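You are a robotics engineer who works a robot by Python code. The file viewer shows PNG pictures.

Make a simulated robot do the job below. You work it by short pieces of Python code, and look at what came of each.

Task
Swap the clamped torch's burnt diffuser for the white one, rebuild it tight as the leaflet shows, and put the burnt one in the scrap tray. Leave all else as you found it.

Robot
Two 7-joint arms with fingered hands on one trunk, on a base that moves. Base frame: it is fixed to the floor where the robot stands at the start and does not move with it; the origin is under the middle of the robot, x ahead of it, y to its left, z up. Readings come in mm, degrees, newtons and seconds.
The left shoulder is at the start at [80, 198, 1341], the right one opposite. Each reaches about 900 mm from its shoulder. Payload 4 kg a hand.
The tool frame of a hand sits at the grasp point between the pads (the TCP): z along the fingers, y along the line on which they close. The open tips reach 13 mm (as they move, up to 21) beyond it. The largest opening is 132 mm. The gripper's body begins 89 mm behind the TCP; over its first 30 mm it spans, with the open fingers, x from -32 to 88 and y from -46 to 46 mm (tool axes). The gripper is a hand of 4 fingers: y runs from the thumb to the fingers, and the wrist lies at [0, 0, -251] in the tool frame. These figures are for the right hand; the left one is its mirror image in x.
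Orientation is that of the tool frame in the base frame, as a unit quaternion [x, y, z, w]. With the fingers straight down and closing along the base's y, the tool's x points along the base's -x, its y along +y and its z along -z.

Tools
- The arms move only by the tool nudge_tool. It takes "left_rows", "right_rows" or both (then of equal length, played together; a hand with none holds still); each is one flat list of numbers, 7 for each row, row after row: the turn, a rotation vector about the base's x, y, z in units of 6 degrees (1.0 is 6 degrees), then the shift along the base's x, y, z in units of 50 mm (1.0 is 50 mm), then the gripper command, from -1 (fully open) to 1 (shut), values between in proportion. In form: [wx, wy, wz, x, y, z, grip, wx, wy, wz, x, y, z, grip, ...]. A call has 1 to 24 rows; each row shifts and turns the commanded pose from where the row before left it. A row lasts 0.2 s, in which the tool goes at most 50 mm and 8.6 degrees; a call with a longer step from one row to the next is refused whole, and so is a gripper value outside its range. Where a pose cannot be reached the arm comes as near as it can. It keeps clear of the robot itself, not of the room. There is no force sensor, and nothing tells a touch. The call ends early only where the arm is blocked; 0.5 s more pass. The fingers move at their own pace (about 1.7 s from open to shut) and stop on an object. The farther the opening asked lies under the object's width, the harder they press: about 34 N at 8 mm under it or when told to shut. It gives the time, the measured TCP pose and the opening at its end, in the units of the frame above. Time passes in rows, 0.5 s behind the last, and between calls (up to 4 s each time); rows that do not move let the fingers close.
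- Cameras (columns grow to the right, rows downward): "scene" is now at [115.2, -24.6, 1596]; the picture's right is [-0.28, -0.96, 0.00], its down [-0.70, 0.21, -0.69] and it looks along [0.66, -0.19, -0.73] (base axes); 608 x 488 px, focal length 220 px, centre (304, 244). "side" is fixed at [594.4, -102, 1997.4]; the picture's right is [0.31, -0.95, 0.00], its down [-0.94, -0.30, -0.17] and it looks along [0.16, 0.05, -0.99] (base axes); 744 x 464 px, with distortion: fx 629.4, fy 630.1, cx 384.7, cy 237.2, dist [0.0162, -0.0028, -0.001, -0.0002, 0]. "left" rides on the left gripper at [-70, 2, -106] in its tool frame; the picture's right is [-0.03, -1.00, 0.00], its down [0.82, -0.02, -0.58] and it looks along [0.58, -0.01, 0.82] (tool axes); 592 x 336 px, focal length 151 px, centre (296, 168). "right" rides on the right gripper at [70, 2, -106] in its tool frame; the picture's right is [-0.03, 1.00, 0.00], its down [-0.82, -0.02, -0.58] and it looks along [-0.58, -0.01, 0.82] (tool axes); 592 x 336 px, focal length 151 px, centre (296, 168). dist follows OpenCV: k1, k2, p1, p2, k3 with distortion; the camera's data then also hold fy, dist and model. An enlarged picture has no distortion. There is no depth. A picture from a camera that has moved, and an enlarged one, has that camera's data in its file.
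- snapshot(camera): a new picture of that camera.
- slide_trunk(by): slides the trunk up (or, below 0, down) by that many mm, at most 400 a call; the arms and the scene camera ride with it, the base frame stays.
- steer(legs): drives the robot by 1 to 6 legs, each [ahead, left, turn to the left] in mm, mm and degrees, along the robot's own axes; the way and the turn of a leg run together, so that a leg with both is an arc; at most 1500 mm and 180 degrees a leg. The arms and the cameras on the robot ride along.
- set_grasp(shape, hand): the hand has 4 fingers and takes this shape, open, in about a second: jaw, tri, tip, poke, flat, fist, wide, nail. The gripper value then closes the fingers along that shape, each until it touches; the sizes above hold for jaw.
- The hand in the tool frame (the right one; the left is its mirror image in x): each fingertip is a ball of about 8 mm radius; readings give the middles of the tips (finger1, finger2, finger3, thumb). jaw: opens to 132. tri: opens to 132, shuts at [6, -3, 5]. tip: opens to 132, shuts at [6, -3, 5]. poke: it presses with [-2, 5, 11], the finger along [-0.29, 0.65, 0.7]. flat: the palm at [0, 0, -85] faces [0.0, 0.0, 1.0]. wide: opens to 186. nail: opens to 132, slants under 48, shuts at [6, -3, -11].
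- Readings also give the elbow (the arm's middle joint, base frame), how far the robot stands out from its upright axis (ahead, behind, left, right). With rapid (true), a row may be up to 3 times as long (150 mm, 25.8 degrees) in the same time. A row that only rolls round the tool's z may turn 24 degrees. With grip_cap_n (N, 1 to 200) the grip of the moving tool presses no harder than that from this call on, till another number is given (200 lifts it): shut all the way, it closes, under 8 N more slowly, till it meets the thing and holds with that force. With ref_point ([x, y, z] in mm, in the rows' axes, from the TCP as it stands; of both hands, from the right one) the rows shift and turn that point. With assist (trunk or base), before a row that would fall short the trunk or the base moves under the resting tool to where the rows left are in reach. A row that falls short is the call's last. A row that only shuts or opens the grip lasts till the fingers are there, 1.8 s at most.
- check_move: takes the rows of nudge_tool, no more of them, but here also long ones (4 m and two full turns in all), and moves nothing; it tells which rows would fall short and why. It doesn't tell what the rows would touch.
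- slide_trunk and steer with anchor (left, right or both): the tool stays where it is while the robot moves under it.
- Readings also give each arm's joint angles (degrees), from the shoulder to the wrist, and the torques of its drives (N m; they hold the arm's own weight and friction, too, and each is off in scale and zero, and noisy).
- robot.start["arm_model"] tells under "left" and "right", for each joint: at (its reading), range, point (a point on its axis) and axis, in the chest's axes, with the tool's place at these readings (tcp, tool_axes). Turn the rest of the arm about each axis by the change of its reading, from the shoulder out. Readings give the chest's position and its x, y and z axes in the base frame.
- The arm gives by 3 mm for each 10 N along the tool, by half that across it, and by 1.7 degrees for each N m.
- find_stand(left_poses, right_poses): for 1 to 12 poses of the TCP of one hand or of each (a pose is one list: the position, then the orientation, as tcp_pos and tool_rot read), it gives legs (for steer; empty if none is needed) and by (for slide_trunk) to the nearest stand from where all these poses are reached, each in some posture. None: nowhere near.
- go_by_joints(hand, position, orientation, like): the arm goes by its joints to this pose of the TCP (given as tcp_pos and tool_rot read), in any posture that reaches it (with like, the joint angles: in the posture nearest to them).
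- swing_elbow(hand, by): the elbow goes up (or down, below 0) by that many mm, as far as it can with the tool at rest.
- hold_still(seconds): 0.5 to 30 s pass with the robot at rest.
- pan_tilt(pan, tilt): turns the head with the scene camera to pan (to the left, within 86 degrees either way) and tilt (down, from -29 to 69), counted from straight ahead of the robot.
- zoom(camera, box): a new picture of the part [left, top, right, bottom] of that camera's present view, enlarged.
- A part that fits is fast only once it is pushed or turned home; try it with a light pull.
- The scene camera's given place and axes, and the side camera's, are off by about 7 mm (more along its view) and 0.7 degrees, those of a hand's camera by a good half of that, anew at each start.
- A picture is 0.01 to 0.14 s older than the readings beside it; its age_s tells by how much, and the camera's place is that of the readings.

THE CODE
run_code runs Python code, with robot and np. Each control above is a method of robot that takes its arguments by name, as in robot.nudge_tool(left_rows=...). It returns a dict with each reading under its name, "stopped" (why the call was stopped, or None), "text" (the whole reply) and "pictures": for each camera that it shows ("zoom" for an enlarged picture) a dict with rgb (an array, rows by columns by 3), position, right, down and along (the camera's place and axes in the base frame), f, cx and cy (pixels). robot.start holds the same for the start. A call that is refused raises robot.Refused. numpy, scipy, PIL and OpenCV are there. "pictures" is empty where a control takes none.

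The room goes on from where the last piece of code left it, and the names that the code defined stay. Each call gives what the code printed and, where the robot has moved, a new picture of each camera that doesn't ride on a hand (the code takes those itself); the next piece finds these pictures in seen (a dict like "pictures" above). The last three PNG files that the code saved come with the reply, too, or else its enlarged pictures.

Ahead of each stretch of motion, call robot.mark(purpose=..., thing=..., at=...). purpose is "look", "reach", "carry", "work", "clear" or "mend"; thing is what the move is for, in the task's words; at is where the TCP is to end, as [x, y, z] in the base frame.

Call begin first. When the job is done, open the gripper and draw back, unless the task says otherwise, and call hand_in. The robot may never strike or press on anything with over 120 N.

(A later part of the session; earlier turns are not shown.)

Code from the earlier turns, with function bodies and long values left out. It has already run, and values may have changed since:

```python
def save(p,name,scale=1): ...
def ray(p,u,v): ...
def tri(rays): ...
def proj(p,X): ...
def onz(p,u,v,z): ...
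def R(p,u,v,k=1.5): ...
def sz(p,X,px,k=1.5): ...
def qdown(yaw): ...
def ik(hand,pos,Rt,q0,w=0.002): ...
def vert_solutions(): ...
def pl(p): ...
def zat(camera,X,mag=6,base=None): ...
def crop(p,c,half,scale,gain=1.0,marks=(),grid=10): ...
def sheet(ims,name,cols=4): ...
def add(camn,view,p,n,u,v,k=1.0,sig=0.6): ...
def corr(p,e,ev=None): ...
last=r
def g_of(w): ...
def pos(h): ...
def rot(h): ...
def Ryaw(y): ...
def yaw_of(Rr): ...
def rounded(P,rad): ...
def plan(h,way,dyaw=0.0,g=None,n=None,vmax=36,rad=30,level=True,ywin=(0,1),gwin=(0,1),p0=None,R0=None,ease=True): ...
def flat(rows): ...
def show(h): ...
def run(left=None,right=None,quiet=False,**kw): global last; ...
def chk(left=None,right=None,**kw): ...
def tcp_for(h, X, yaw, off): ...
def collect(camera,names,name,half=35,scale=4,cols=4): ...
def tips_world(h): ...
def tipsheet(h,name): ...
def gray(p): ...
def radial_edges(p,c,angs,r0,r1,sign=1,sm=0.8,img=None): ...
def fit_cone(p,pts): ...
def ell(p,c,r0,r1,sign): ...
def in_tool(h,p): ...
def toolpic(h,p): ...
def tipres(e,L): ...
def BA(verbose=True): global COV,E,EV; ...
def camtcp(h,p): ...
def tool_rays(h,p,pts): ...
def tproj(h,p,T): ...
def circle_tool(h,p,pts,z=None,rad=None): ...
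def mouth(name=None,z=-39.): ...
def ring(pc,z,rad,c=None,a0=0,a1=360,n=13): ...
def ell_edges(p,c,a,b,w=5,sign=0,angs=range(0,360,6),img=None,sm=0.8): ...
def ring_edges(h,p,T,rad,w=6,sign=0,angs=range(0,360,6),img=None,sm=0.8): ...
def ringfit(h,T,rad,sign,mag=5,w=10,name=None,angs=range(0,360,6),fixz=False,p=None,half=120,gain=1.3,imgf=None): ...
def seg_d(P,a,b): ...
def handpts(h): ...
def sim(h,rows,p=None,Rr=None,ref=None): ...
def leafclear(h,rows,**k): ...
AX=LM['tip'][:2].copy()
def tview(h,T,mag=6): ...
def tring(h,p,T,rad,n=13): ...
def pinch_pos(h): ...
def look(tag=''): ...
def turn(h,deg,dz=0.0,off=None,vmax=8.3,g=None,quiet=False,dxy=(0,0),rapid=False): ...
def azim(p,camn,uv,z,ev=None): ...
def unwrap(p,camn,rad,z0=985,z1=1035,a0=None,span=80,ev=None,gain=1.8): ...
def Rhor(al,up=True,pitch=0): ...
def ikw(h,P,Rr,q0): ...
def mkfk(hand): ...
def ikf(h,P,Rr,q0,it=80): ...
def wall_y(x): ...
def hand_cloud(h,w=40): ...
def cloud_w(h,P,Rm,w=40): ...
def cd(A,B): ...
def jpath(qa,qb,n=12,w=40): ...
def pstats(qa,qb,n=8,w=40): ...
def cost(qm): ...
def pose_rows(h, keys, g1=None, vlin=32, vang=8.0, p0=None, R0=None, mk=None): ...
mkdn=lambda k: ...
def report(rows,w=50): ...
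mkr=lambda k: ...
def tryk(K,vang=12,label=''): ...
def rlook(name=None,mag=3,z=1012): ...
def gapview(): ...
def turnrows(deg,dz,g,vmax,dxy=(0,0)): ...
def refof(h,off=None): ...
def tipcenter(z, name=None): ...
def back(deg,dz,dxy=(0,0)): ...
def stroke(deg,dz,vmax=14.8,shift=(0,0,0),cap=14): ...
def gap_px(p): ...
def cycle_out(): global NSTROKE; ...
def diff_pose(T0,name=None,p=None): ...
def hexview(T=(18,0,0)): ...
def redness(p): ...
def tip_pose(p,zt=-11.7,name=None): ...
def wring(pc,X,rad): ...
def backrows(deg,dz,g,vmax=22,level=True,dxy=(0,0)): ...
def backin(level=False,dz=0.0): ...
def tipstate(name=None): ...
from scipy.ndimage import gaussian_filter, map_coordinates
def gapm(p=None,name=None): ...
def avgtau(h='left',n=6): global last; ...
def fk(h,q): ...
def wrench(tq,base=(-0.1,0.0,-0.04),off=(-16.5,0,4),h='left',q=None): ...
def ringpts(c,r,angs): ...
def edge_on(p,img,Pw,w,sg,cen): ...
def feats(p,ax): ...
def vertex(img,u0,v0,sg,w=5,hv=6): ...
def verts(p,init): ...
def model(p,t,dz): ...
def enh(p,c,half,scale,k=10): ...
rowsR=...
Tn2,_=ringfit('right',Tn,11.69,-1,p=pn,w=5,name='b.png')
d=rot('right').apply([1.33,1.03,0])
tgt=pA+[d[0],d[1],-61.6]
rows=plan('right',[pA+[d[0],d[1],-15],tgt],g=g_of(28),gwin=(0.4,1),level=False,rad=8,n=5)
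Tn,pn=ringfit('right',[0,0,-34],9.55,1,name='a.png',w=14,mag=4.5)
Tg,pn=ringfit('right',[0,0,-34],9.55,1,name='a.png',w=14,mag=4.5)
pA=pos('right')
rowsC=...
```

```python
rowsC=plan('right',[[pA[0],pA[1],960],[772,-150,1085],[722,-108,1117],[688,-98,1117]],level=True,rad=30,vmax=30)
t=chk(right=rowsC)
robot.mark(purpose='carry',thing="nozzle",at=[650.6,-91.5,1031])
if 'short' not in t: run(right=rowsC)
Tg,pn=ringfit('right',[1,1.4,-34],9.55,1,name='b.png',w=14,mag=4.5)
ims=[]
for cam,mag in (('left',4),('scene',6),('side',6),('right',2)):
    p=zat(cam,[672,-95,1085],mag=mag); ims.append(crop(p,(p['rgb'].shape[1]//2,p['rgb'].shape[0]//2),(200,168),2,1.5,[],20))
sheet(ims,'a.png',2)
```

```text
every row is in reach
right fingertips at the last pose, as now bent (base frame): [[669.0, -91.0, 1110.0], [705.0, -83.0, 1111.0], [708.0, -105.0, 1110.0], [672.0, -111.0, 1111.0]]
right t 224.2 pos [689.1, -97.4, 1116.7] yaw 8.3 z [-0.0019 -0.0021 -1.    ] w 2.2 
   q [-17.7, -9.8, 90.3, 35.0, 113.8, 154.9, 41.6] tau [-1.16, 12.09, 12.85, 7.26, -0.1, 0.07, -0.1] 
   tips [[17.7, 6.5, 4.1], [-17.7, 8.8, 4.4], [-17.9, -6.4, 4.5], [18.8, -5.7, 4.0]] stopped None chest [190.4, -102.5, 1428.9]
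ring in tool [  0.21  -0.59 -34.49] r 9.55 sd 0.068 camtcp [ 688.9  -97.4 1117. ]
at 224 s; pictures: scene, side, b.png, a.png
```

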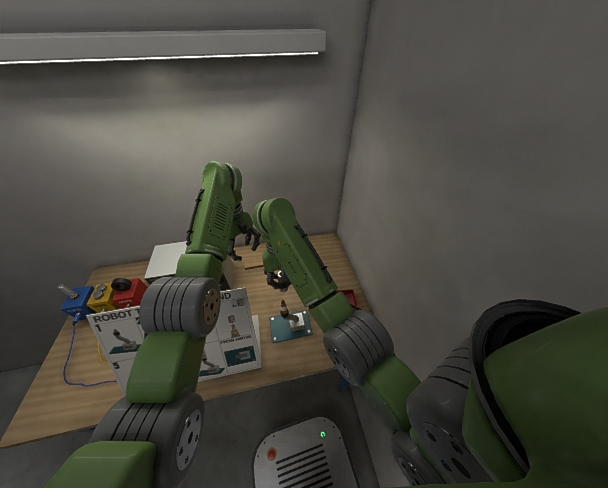

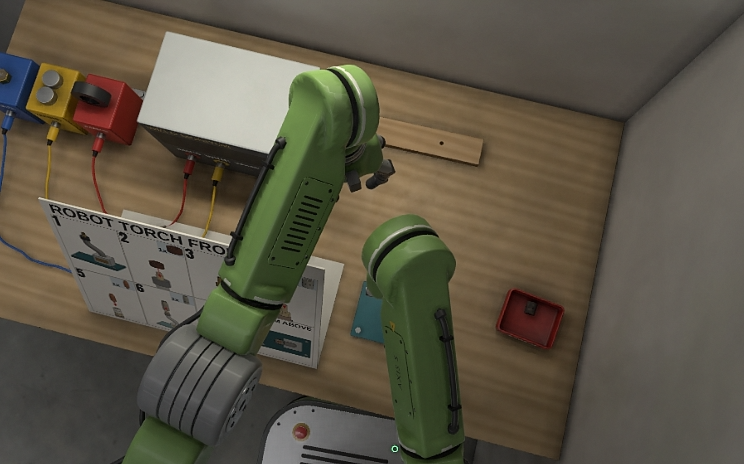

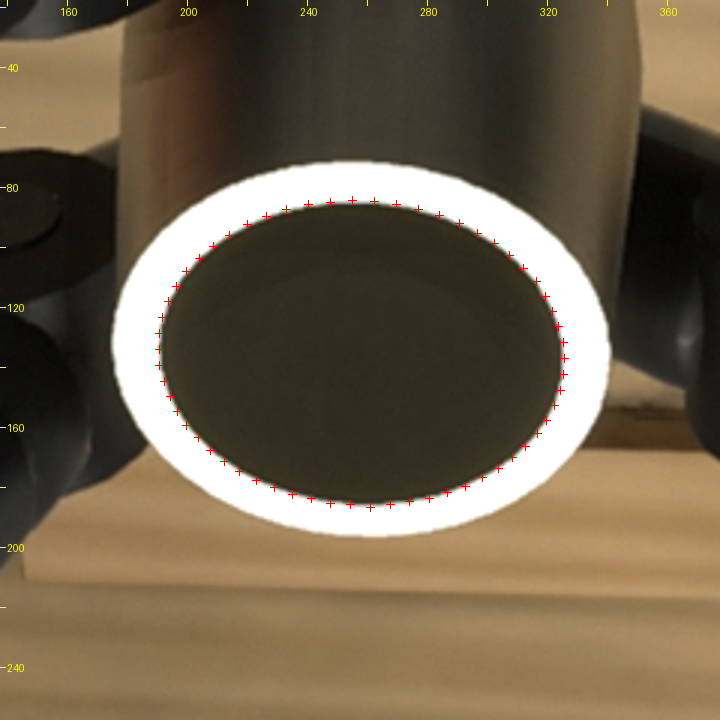

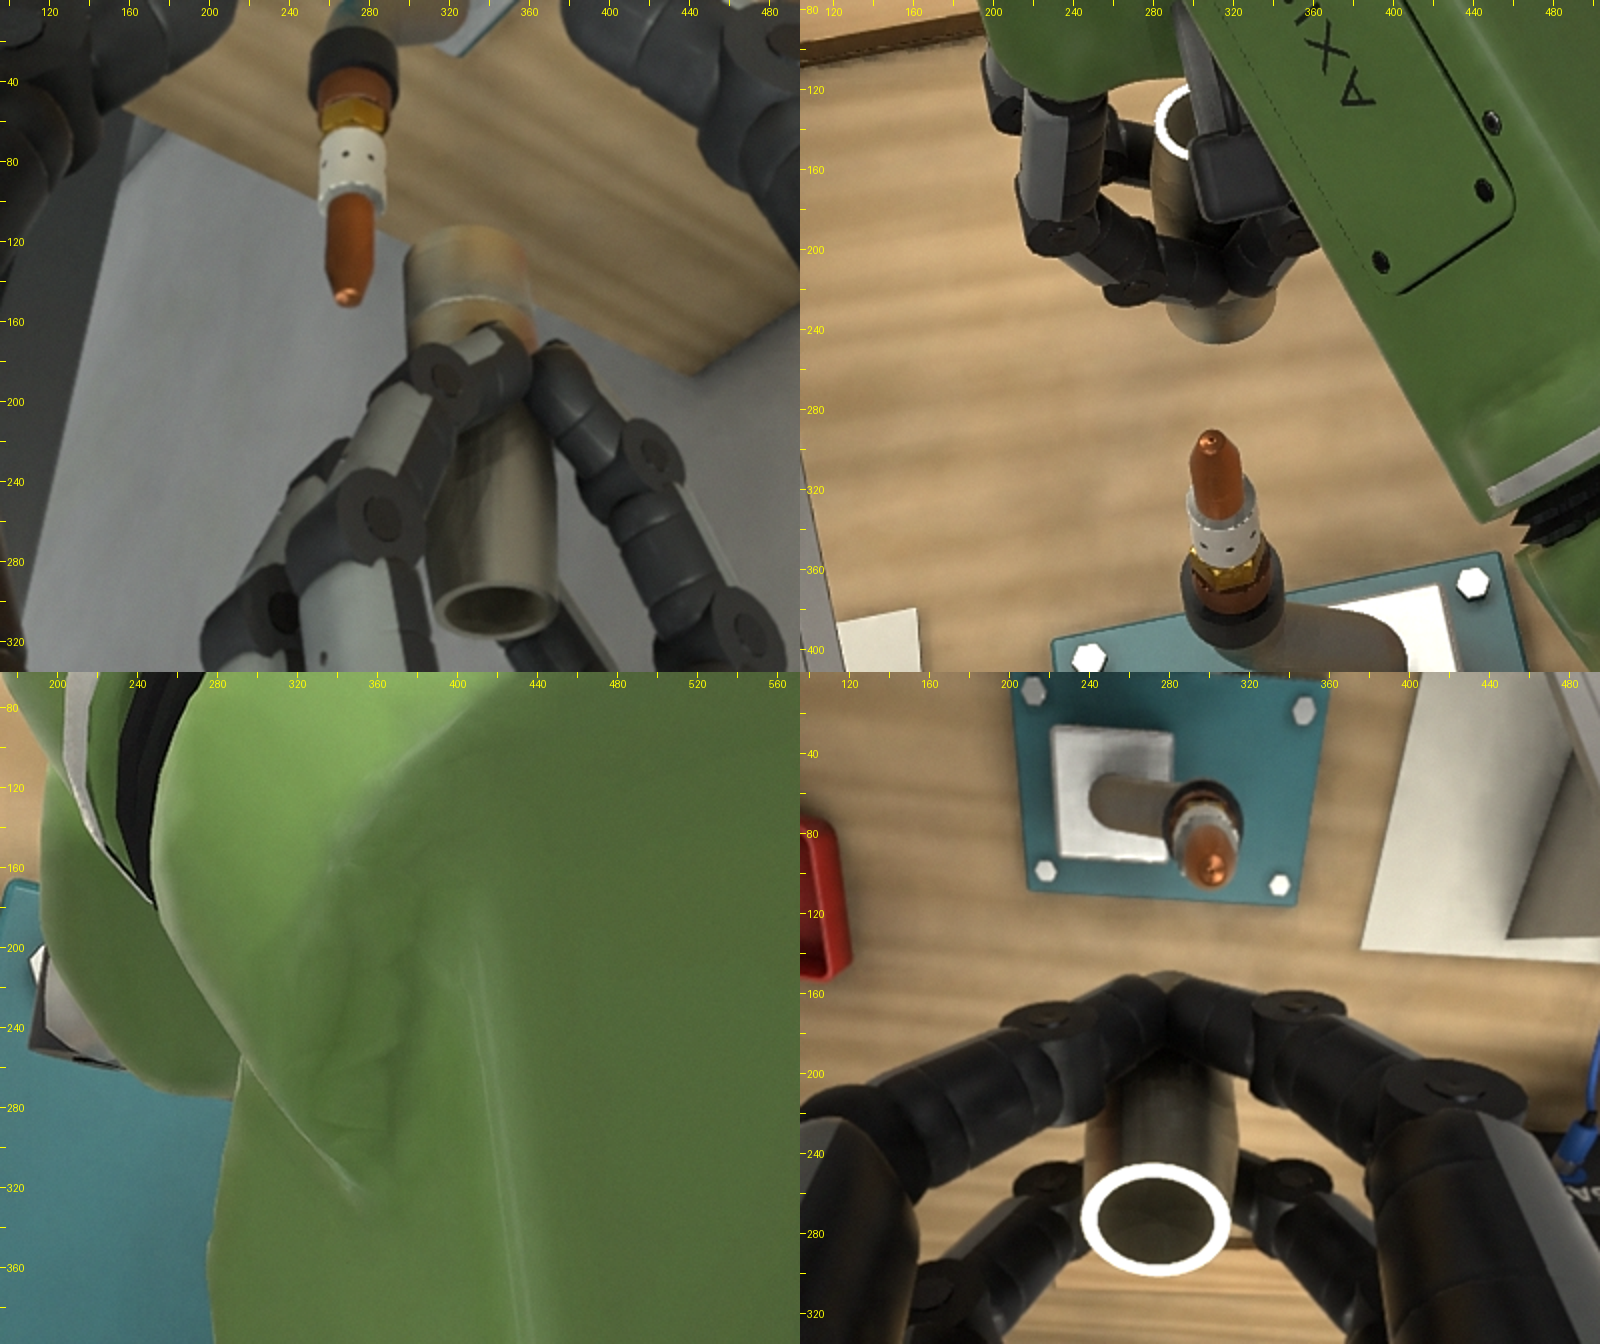

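```python
Mw=pos('right')+rot('right').apply(Tg); print('mouth',Mw.round(1))
NL=zat('left',[675,-96,1095],mag=4.5); NS=zat('scene',[672,-95,1085],mag=6); NR=zat('right',[660,-93,1065],mag=4)
ims=[]
for cam,p in (('left',NL),('scene',NS),('right',NR)):
    pc=corr(p,E[cam])
    mk=[proj(pc,x) for x in ringpts(Mw,11.69,range(0,360,45))]+[proj(pc,x) for x in ringpts(Mw-[0,0,79.5],15,range(0,360,30))]+[proj(pc,[AX[0],AX[1],1062.9])]
    ims.append(crop(p,proj(pc,[675,-96,1095] if cam!='right' else [668,-94,1068]),(110,160),3,1.5,mk,10))
sheet(ims,'a.png',3)
```

```text
mouth [ 689.   -97.9 1151.2]
at 224 s; pictures: a.png
```

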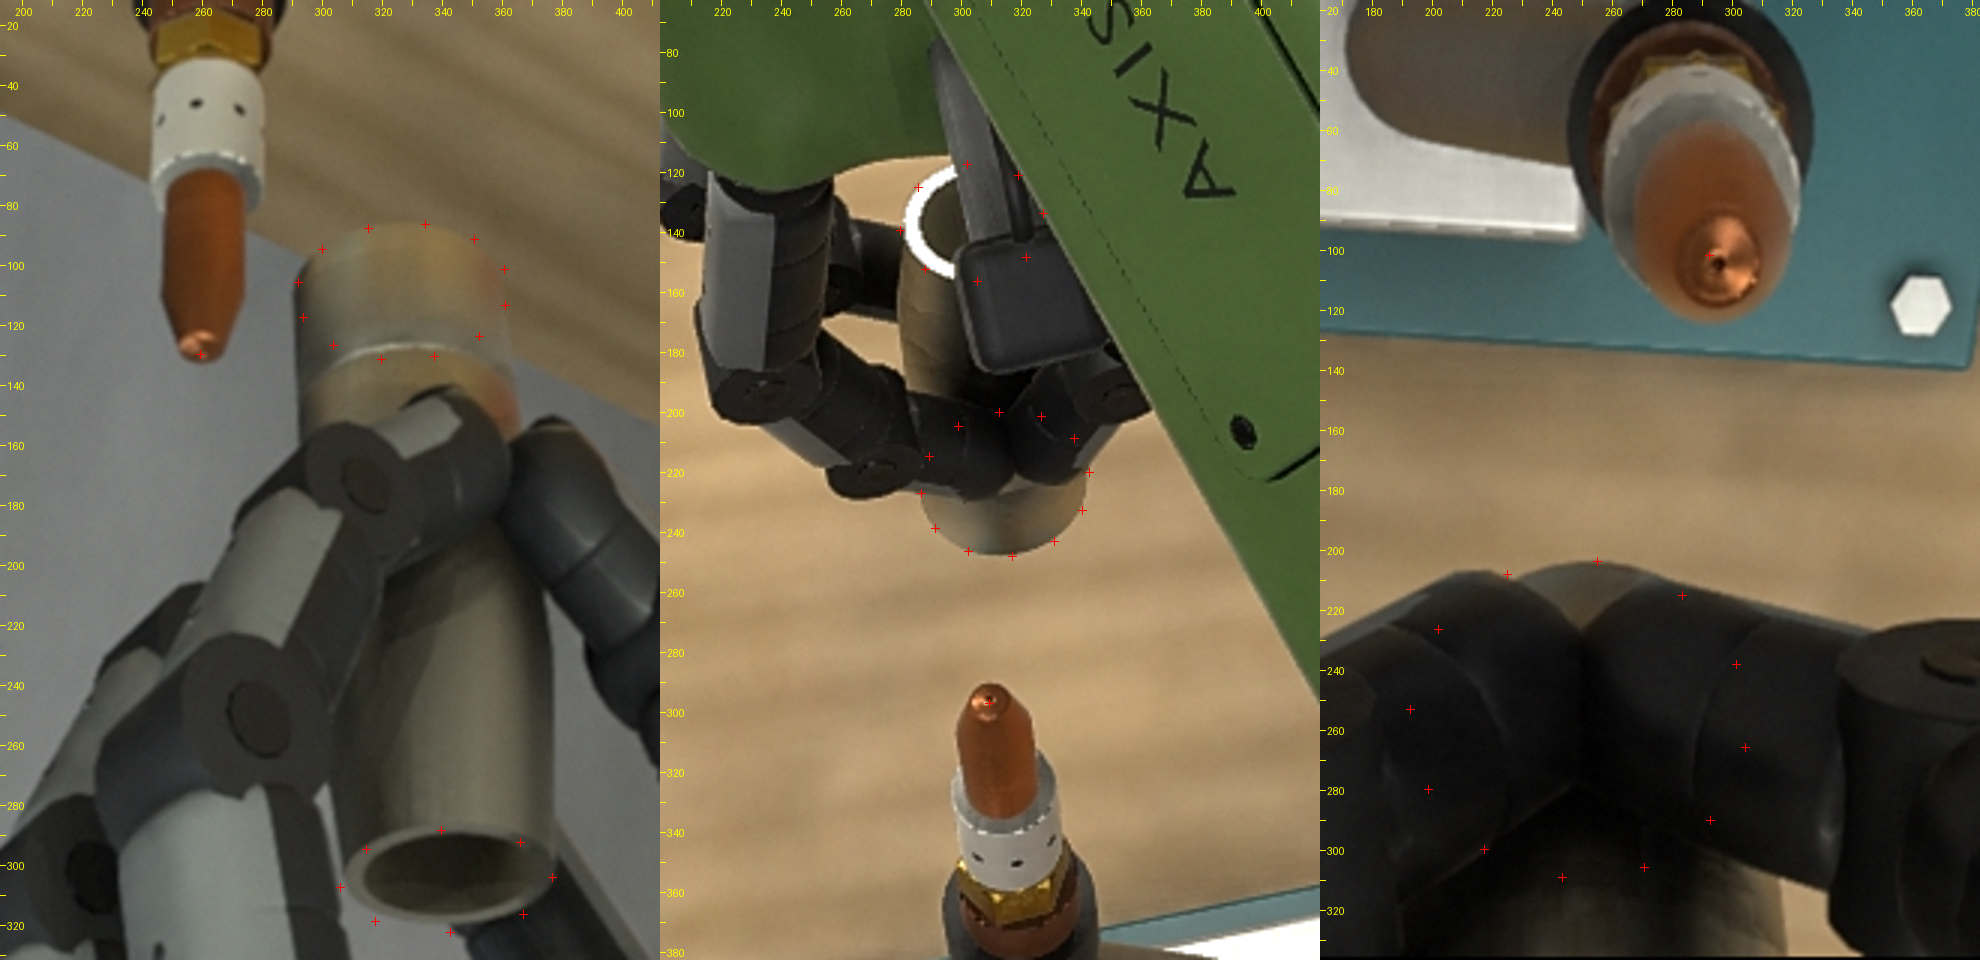

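```python
pA=pos('right'); dxy=np.array([650.9-689.1,-91.5+97.7,0])
rows=plan('right',[pA+dxy,pA+dxy+[0,0,-33]],level=False,rad=5,vmax=14)
t=chk(right=rows)
robot.mark(purpose='carry',thing="nozzle",at=[650.7,-91.4,1031])
if 'short' not in t: run(right=rows)
def nozview(name='a.png',T0=None):
    global Tg,Mw
    Tg,pn=ringfit('right',Tg if T0 is None else T0,9.55,1,w=12,mag=4.5)
    Mw=pos('right')+rot('right').apply(Tg); print('mouth',Mw.round(1),'bottom z',round(Mw[2]-79.5,1))
    ims=[]; zb=Mw[2]-79.5; P_={}
    for cam,mag in (('left',6),('scene',6),('right',4)):
        p=zat(cam,[AX[0],AX[1],min(zb,1010)+5],mag=mag); pc=corr(p,E[cam]); P_[cam]=p
        mk=[proj(pc,x) for x in ringpts([AX[0],AX[1],zb],15,range(0,360,30))]+[proj(pc,x) for x in ringpts([AX[0],AX[1],971],15,range(0,360,30))]
        ims.append(crop(p,proj(pc,[AX[0],AX[1],(zb+975)/2+5]),(80,110),4,1.6,mk,10))
    sheet(ims,name,3); return P_
P_=nozview()
```

```text
every row is in reach
right fingertips at the last pose, as now bent (base frame): [[632.0, -88.0, 1079.0], [667.0, -81.0, 1079.0], [669.0, -97.0, 1078.0], [632.0, -101.0, 1079.0]]
right t 225.9 pos [649.4, -92.8, 1083.8] yaw 8.3 z [-0.0019 -0.0021 -1.    ] w 2.2 
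   q [-20.9, -20.5, 88.3, 46.9, 115.6, 152.9, 46.4] tau [-0.64, 10.2, 12.73, 7.21, -0.12, -0.02, -0.08] 
   tips [[17.7, 6.5, 4.1], [-17.7, 8.8, 4.4], [-17.9, -6.4, 4.5], [18.8, -5.7, 4.0]] stopped None chest [190.1, -102.6, 1428.9]
ring in tool [  0.22  -0.43 -34.54] r 9.55 sd 0.06 camtcp [ 650.5  -93.  1083.2]
mouth [ 649.3  -93.2 1118.3] bottom z 1038.8
at 226 s; pictures: scene, side, a.png
```

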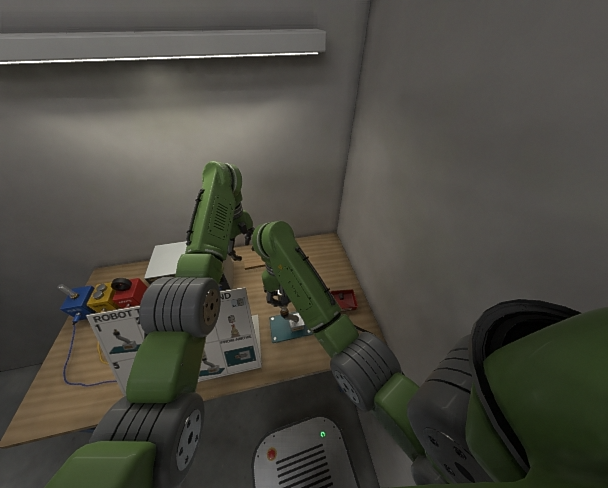

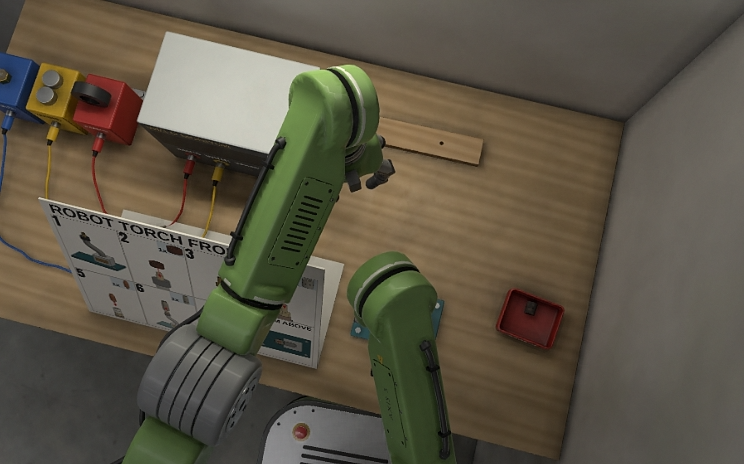

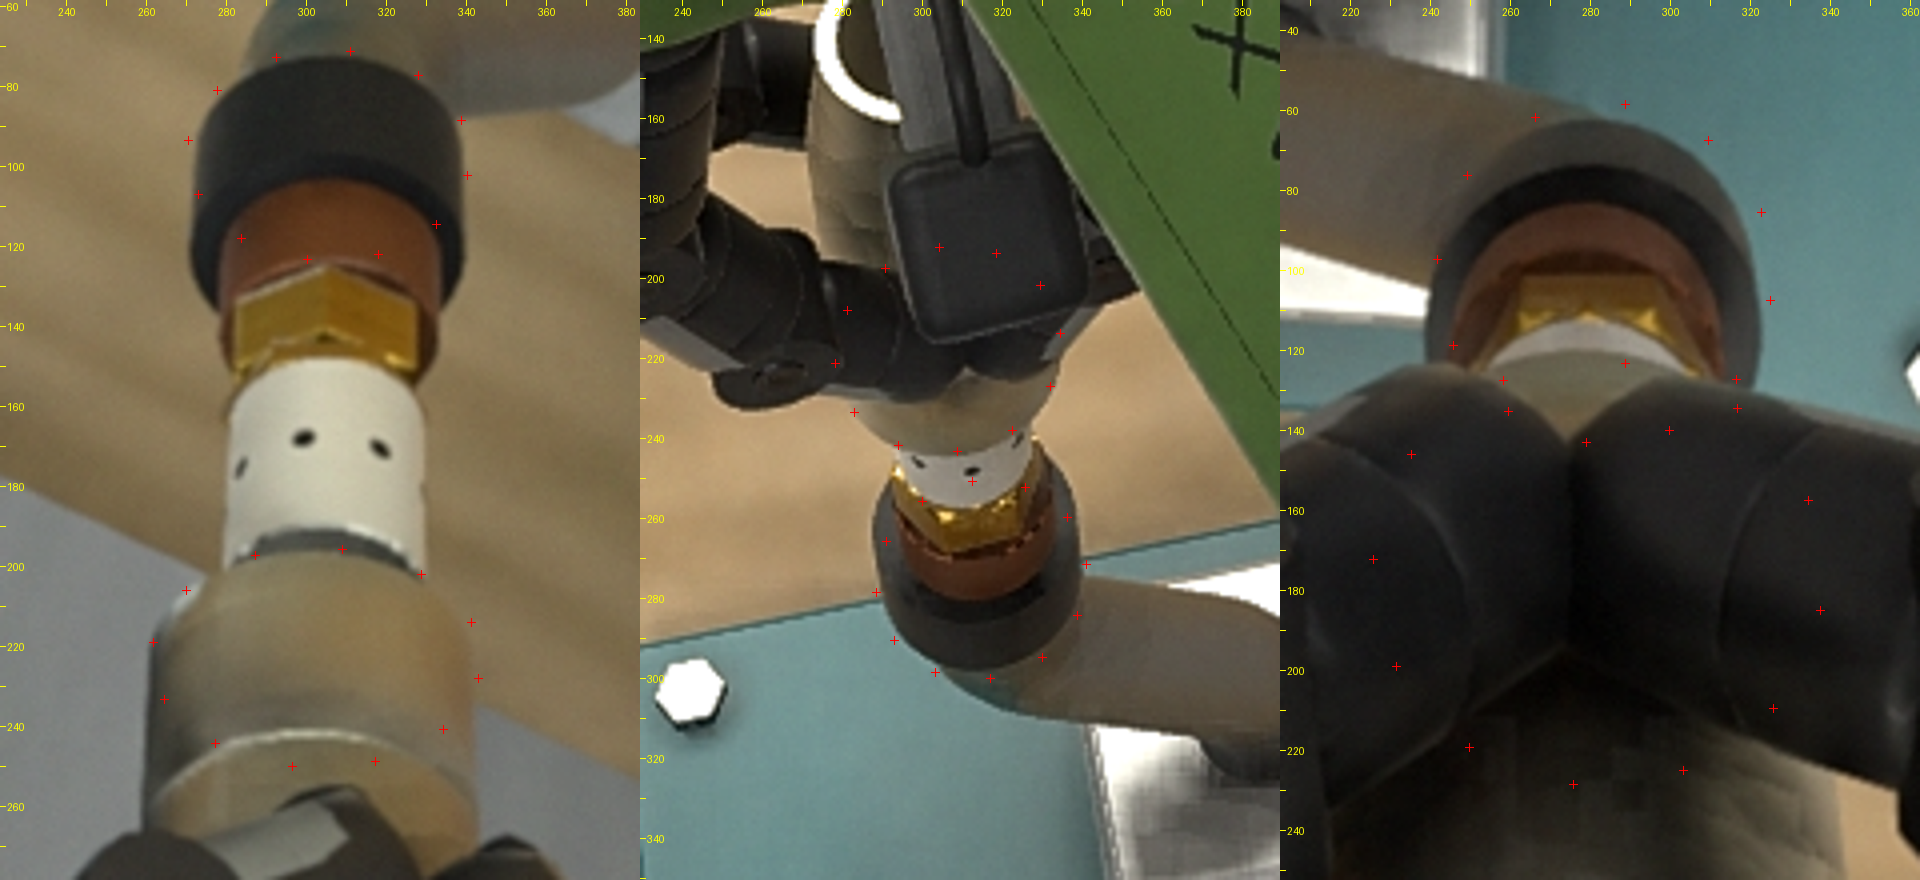

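```python
pA=pos('right')
rows=plan('right',[pA+[0.3,0.0,-46]],level=False,vmax=7)
print(len(rows))
run(right=rows)
P_=nozview()
```

```text
10
right t 228.2 pos [650.5, -92.0, 1036.9] yaw 8.3 z [-0.0019 -0.0021 -1.    ] w 2.2 
   q [-20.7, -19.4, 77.0, 54.1, 121.6, 145.6, 52.3] tau [-0.73, 10.0, 12.76, 7.18, -0.11, 0.0, -0.11] 
   tips [[17.7, 6.5, 4.1], [-17.7, 8.8, 4.4], [-17.9, -6.4, 4.5], [18.9, -4.3, 4.5]] stopped None chest [190.3, -102.6, 1428.9]
ring in tool [  0.44  -0.59 -34.59] r 9.55 sd 0.07 camtcp [ 650.6  -93.6 1036.7]
mouth [ 650.2  -92.6 1071.5] bottom z 992.0
at 228 s; pictures: scene, side, a.png
```

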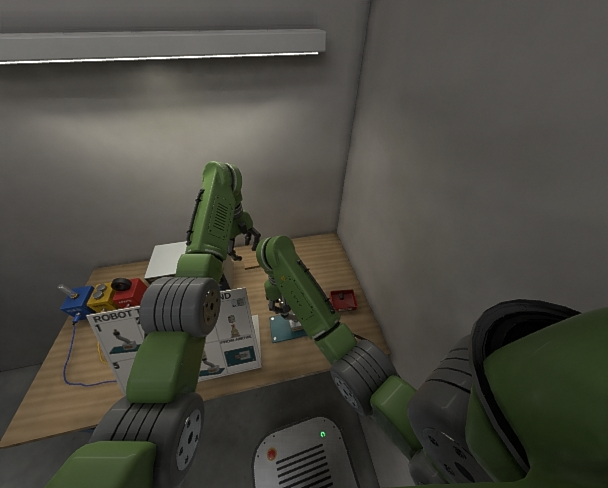

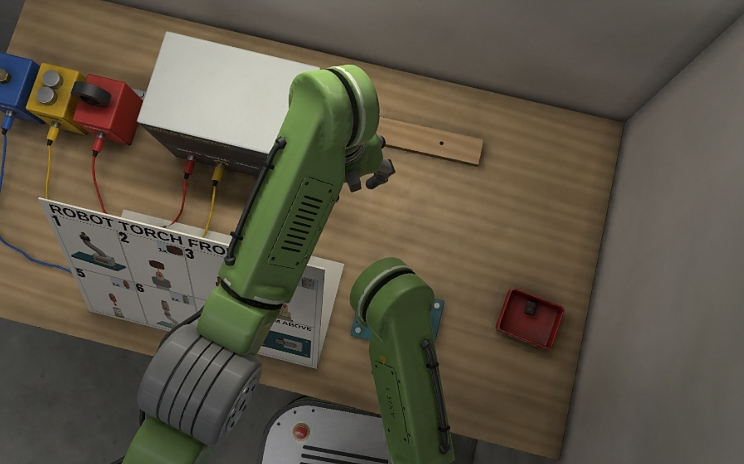

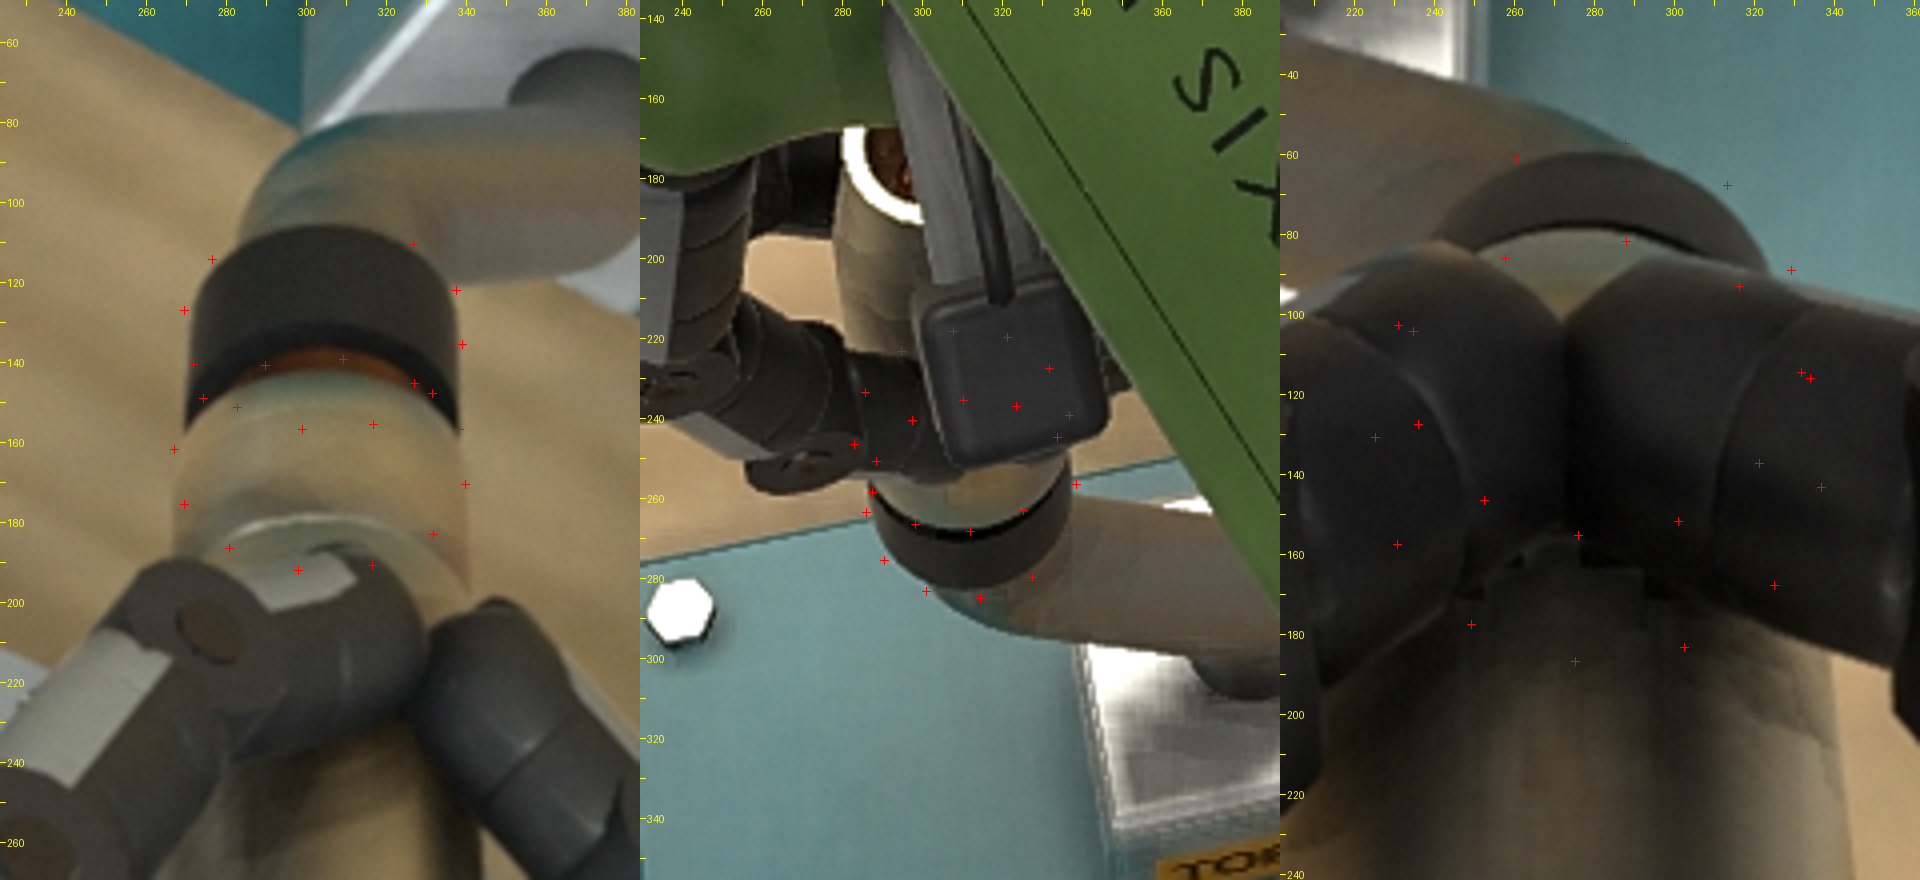

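```python
tqR0=avgtau('right',n=2)
robot.mark(purpose='work',thing="nozzle",at=[650.6,-91.8,1027])
run(right=[[0,0,0,0,0,-2.5/50,1.0]]*4)
P_=nozview()
def fz(tq,tq0,h='right'):
    P,X,t,Ta=fk(h,last[h+'_joint angles']); J=np.array([np.cross(X[i],(t-P[i])/1000) for i in range(7)]); W=1/np.array([.3,.35,.35,.35,.06,.06,.05])
    F=np.linalg.lstsq(J*W[:,None],(np.array(tq)-tq0)*W,rcond=None)[0]; print('force of hand on thing (chest axes) N',F.round(1)); return F
fz(last['right_joint torques'],tqR0)
```

```text
tau [-1.075 10.205 12.715  6.94  -0.2    0.085 -0.085] sd [0.105 0.125 0.005 0.01  0.01  0.005 0.005]
right t 230.5 pos [651.2, -90.8, 1031.0] yaw 8.1 z [ 0.0038  0.0023 -1.    ] w 2.2 
   q [-20.8, -19.0, 75.0, 55.3, 122.8, 144.1, 53.6] tau [-1.22, 6.65, 9.16, 4.91, -0.17, 0.12, -0.06] 
   tips [[17.6, 6.1, 4.0], [-17.7, 8.8, 4.4], [-17.9, -6.4, 4.5], [19.0, -4.0, 1.9]] stopped None chest [191.7, -102.3, 1428.0]
ring in tool [  0.11   0.14 -35.04] r 9.55 sd 0.043 camtcp [ 651.8  -92.  1031.1]
mouth [ 650.9  -90.8 1066. ] bottom z 986.5
force of hand on thing (chest axes) N [-0.2  0.  -7.8]
at 230 s; pictures: scene, side, a.png
```

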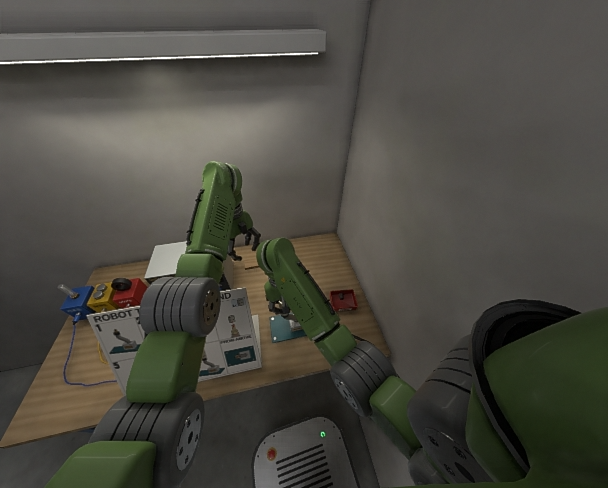

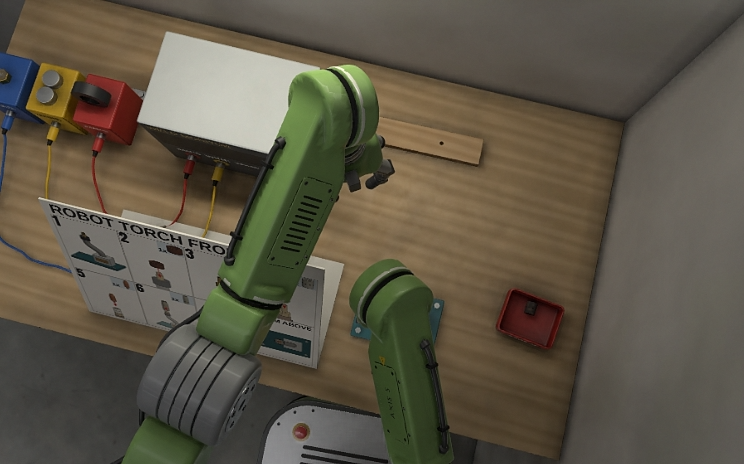

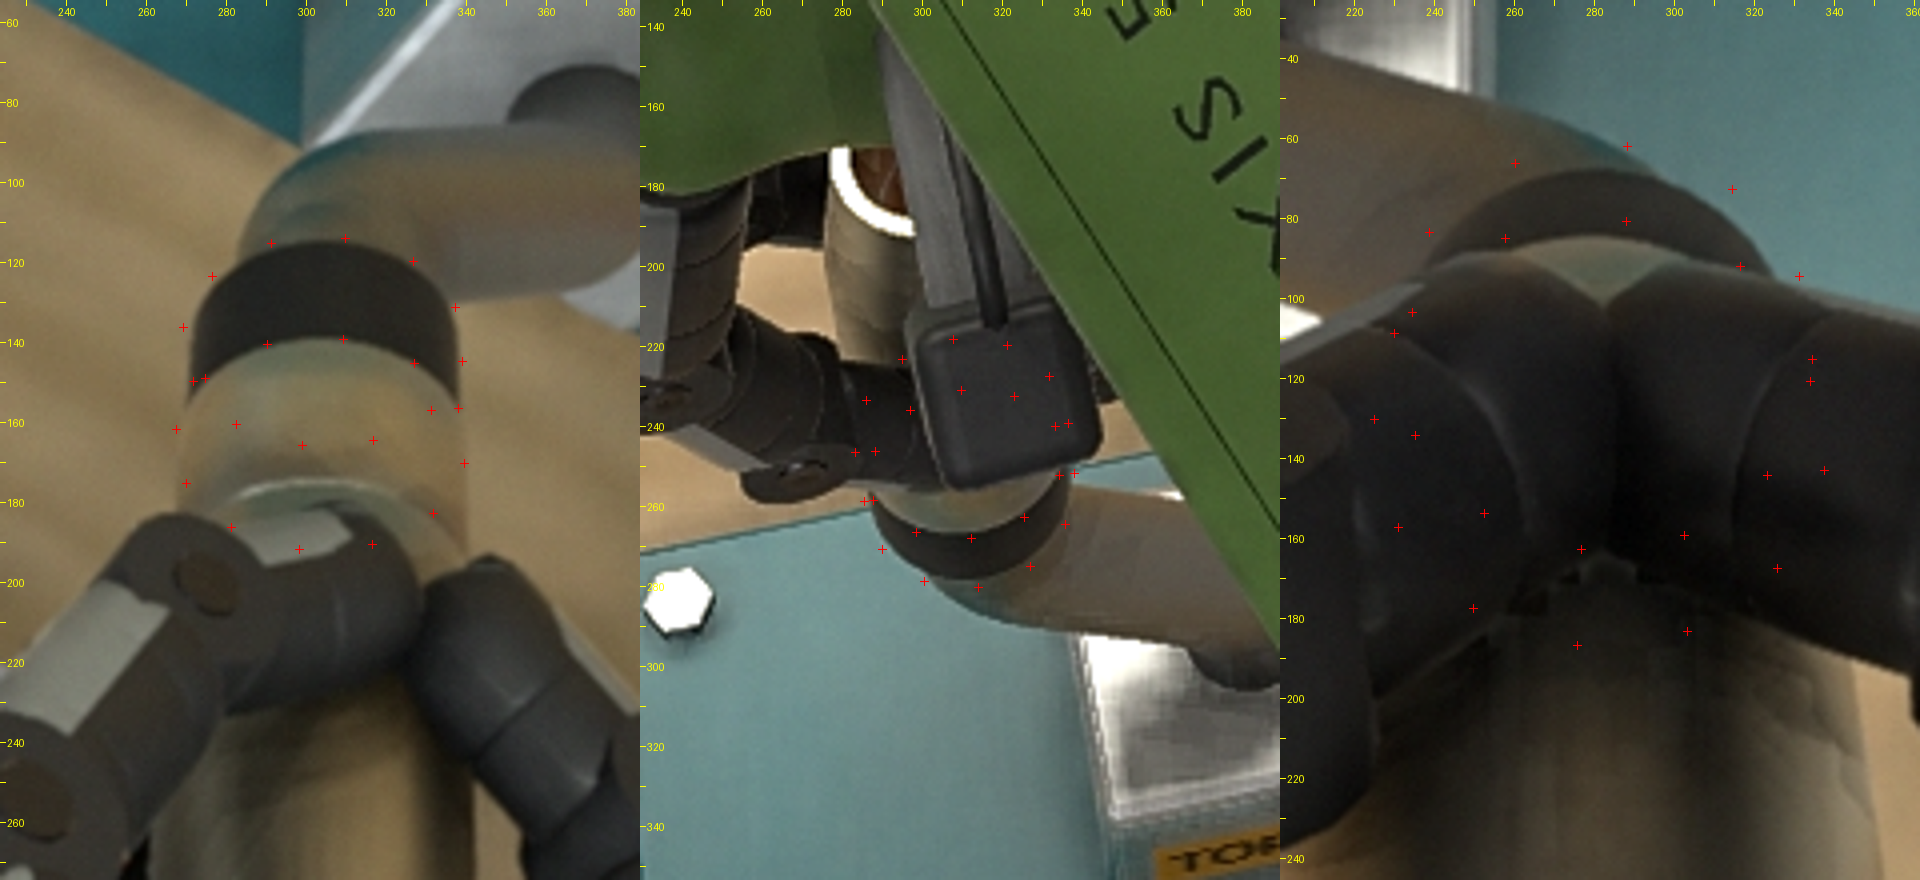

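```python
def seatm(name=None):
    p=zat('left',[AX[0],AX[1],990],mag=6); pc=corr(p,E['left']); g=gaussian_filter(np.array(p['rgb']).astype(float).mean(2),.7)
    out=[];mk=[]
    for z,sg in ((971,-1),(986.5,1),(1007,1)):
        uv=np.array([proj(pc,x) for x in ringpts([AX[0],AX[1],z],15,np.arange(0,360,2.))]); u0,v0=uv[np.argmin(uv[:,1])]
        (v,u),m=vertex(g.T,v0+1,u0,sg,w=4,hv=10); out.append(v); mk+=[(b,a) for a,b in m]
    print('left cam: collar bottom, nozzle rim, step',np.round(out,2),'rim-collar',round(out[1]-out[0],2),'step-collar',round(out[2]-out[0],2))
    return crop(p,proj(pc,[AX[0],AX[1],992]),(60,60),5,1.6,mk,10)
i1=seatm(); pm1=tview('right',[0,0,-34],mag=4.5)
run(right=[[0,0,0,0,0,-2.0/50,1.0]]*3)
fz(last['right_joint torques'],tqR0)
i2=seatm(); Tg,pm2=ringfit('right',Tg,9.55,1,w=12,mag=4.5)
sheet([i1,i2,crop(pm1,tproj('right',pm1,[0,0,-35]),100,3,1.5),crop(pm2,tproj('right',pm2,Tg),100,3,1.5)],'a.png',2)
```

```text
left cam: collar bottom, nozzle rim, step [117.74 142.13 176.62] rim-collar 24.39 step-collar 58.88
right t 231.3 pos [650.9, -92.2, 1029.5] yaw 8.1 z [ 1.000e-02  7.000e-04 -9.999e-01] w 2.2 
   q [-20.8, -18.6, 74.3, 55.6, 123.2, 143.6, 54.1] tau [-1.24, 3.67, 4.66, 1.9, 0.0, -0.04, -0.07] 
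   tips [[17.6, 6.1, 4.0], [-18.2, 7.5, 3.1], [-17.9, -6.4, 4.5], [18.9, -2.8, 3.1]] stopped None chest [189.6, -102.4, 1428.0]
force of hand on thing (chest axes) N [  2.1   1.6 -18.6]
left cam: collar bottom, nozzle rim, step [116.23 140.38 174.59] rim-collar 24.15 step-collar 58.36
ring in tool [ -0.22  -0.21 -35.44] r 9.55 sd 0.047 camtcp [ 651.4  -91.2 1030.2]
at 231 s; pictures: scene, side, a.png
```

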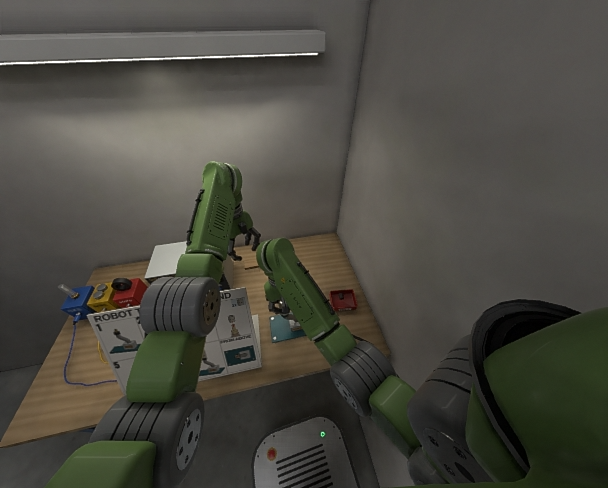

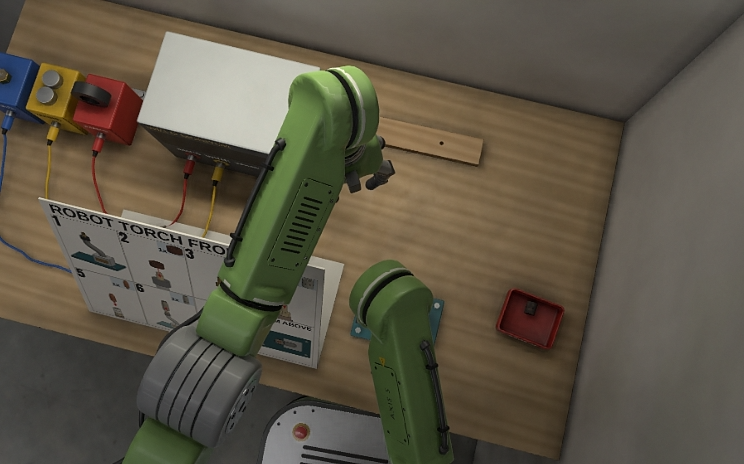

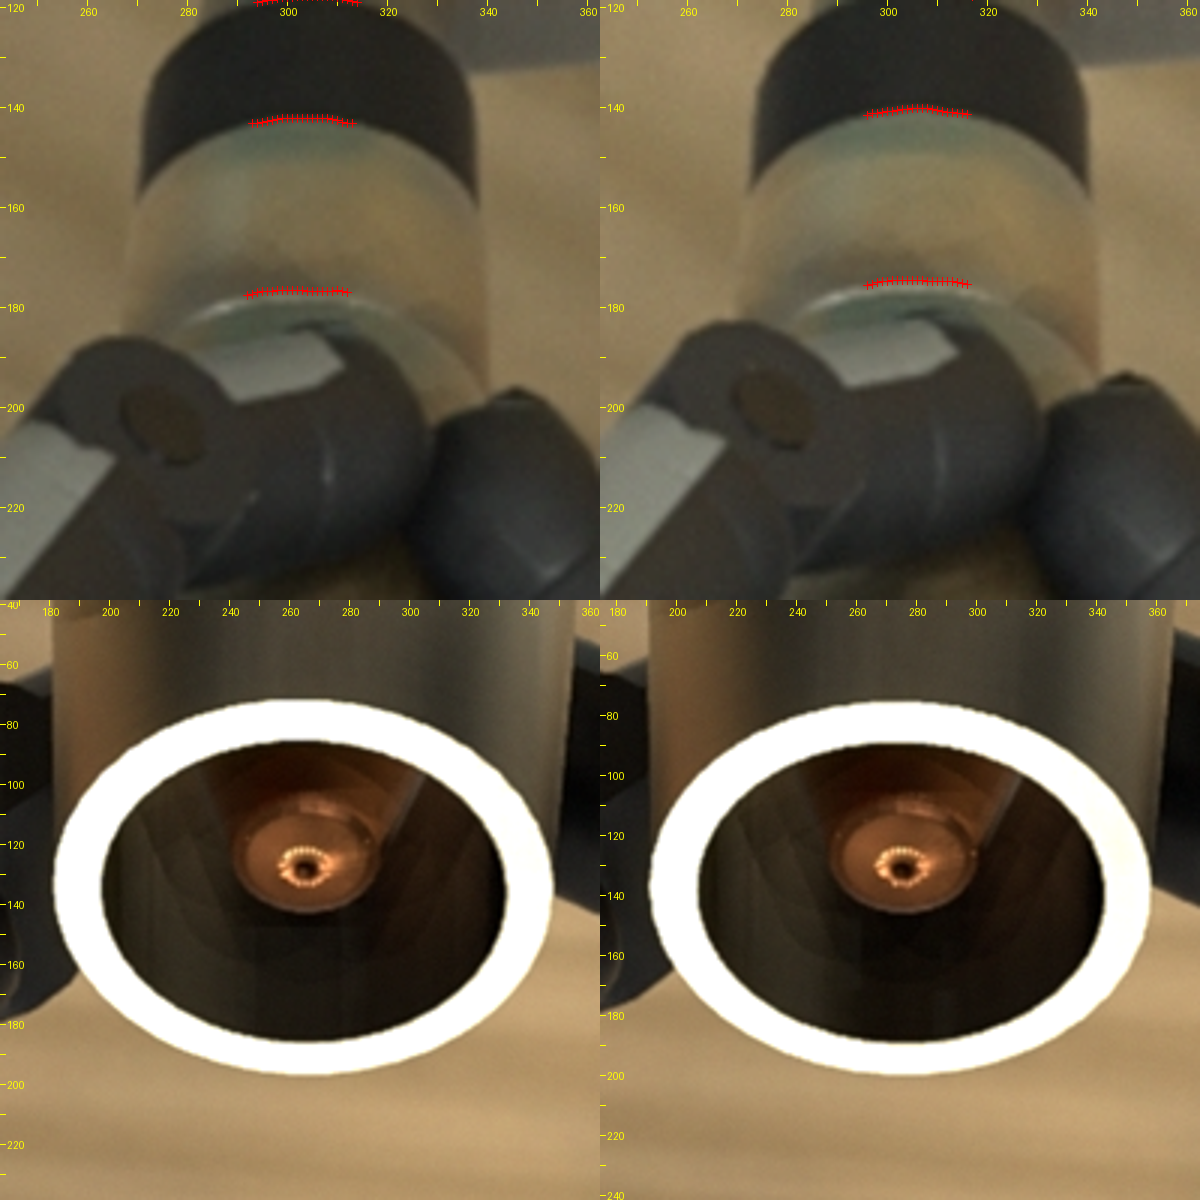

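```python
g=gaussian_filter(gray(pm2),1.3); c=tproj('right',pm2,Tg); u0,v0=int(c[0]),int(c[1]); w=(g-gaussian_filter(g,4))[v0-12:v0+6,u0-8:u0+8]; j,i=np.unravel_index(np.argmin(w),w.shape); uv=(u0-8+i,v0-12+j)
o,D=tool_rays('right',pm2,[uv]); T=o+D[0]*(Tg[0]-o[0])/D[0][0]; print('mouth centre px',np.round(c,1),'hole px',uv,'hole in tool',T.round(2),'depth below mouth',round(T[2]-Tg[2],2))
cands={k:v for k,v in globals().items() if isinstance(v,dict) and 'rgb' in v and 'position' in v}
for k,v in cands.items(): print(k,np.round(v['position']),round(float(v['f'])),end=' | ')
```

```text
mouth centre px [275.  141.9] hole px (np.int64(276), np.int64(131)) hole in tool [ -0.22  -0.13 -33.11] depth below mouth 2.34
S1 [ 594. -102. 1997.] 3232 | C1 [ 115.  -25. 1596.] 1791 | C2 [ 115.  -25. 1596.] 2149 | S2 [ 594. -102. 1997.] 2079 | S3 [ 594. -102. 1997.] 3124 | C3 [ 115.  -25. 1596.] 2231 | Sf [ 594. -102. 1997.] 629 | Cf [ 115.  -25. 1596.] 352 | p [ 619. -105. 1223.] 605 | L0 [ 839.  112. 1336.] 151 | R0 [ 485. -250. 1182.] 151 | R1 [ 584. -102. 1209.] 151 | Rz [ 721. -179. 1012.] 391 | Lz [ 837.  113. 1338.] 908 | pm [ 581. -100. 1135.] 756 | Cz [ 306. -110. 1680.] 1320 | pc [ 624. -102. 1224.] 605 | Rleaf [ 582.  -99. 1228.] 151 | _ [ 723. -180. 1074.] 756 | pcS [ 599.  -99. 1995.] 629 | pcC [ 115.  -22. 1596.] 352 | Cf0 [ 115.  -22. 1596.] 352 | RT0 [ 631. -312. 1180.] 605 | CT0 [ 306. -111. 1682.] 1322 | ST0 [ 594. -102. 1997.] 3758 | pl_ [ 699. -110. 1157.] 605 | RT1 [ 629. -312. 1181.] 605 | pl1 [ 699. -110. 1157.] 605 | pr1 [ 631. -312. 1180.] 605 | pl2 [ 690.  -60. 1156.] 605 | pr2 [ 631. -312. 1180.] 605 | CT1 [ 306. -112. 1682.] 1320 | pS [ 598. -101. 1996.] 2239 | pC [ 303. -110. 1685.] 1320 | Sn [ 594. -102. 1997.] 1245 | pr_ [ 576. -222. 1054.] 454 | pr3 [ 597.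 -189. 1053.] 454 | pr4 [ 596. -187. 1052.] 454 | pl4 [ 689.  -60. 1156.] 605 | pr5 [ 597. -186. 1053.] 454 | pl5 [ 642.  -42. 1156.] 605 | g2 [ 597. -186. 1053.] 907 | pr6 [ 597. -186. 1053.] 454 | g3 [ 596. -188. 1054.] 907 | g4 [ 596. -188. 1054.] 908 | pr7 [ 596. -188. 1054.] 454 | g5 [ 597. -188. 1052.] 907 | g6 [ 597. -188. 1052.] 907 | PLfree [ 664. -140. 1162.] 605 | GFREE [ 597. -188. 1052.] 907 | GUP [ 597. -188. 1052.] 756 | PLup [ 666. -141. 1170.] 756 | ph_ [ 597. -188. 1052.] 605 | hx0 [ 596. -188. 1052.] 605 | hx1 [ 542. -116. 1053.] 605 | Lv [ 821.  -39. 1266.] 907 | hx2 [ 536.  -80. 1054.] 605 | Lv2 [ 820.  -40. 1267.] 907 | PDf [ 541.  -82. 1110.] 605 | St [ 594. -102. 1997.] 3766 | Ts [ 594. -102. 1997.] 3766 | Tc [ 305. -110. 1685.] 1320 | PTr [ 652. -324. 1021.] 299 | PW1 [ 780. -289. 1017.] 908 | PRx [ 780. -289. 1017.] 151 | Sx [ 594. -102. 1997.] 2239 | Lx [ 822.  -41. 1266.] 605 | PW2 [ 752. -301.  988.] 756 | PW3 [ 752. -301.  987.] 756 | PW4 [ 605. -115. 1198.] 756 | PS1 [ 605. -115. 1198.] 907 | Lv3 [ 822.  -38. 1267.] 605 | PS2 [ 606. -117. 1158.] 756 | Lv4 [ 822.  -38. 1267.] 756 | Cv4 [ 307. -110. 1688.] 1320 | PS3 [ 604. -116. 1151.] 756 | Lv5 [ 822.  -38. 1267.] 756 | PS4 [ 606. -116. 1133.] 756 | Lv6 [ 820.  -38. 1266.] 756 | Cv6 [ 306. -110. 1688.] 1322 | ph0 [ 600. -108. 1113.] 605 | Lv7 [ 821.  -38. 1266.] 756 | ph1 [ 602.  -77. 1114.] 605 | Lv8 [ 821.  -38. 1266.] 756 | Cv8 [ 306. -110. 1688.] 1322 | ph2 [ 608.  -65. 1113.] 605 | Cv9 [ 306. -111. 1688.] 1320 | ph3 [ 613.  -57. 1114.] 605 | Cv10 [ 306. -110. 1688.] 1322 | ph4 [ 625.  -51. 1114.] 605 | Cv11 [ 306. -112. 1688.] 1320 | RW1 [ 629. -312. 1182.] 605 | PLp [ 822.  -39. 1266.] 756 | Rz_ [ 629. -312. 1182.] 907 | PLa [ 670. -139. 1173.] 756 | RA [ 629. -312. 1182.] 907 | CA [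 306. -111. 1686.] 1320 | PLb [ 602.  -82. 1158.] 908 | RB [ 629. -312. 1182.] 908 | RC [ 629. -312. 1182.] 908 | RD [ 628. -312. 1182.] 907 | PLc [ 608.  -61. 1157.] 908 | RE [ 629. -312. 1182.] 907 | PLd [ 668. -142. 1159.] 756 | pr [ 629. -312. 1182.] 907 | PRa [ 629. -312. 1182.] 907 | PRb [ 628. -312. 1182.] 907 | PRc [ 628. -312. 1182.] 907 | LT [ 857.   63. 1256.] 907 | RT2 [ 629. -312. 1181.] 605 | R6 [ 629. -312. 1181.] 908 | pn [ 619. -105. 1223.] 680 | NL [ 857.   63. 1256.] 680 | NS [ 307. -110. 1684.] 1320 | NR [ 619. -105. 1223.] 605 | pm1 [ 582. -100. 1137.] 680 | pm2 [ 581.  -99. 1136.] 680 |
at 231 s; pictures: none, as the robot has not moved
```

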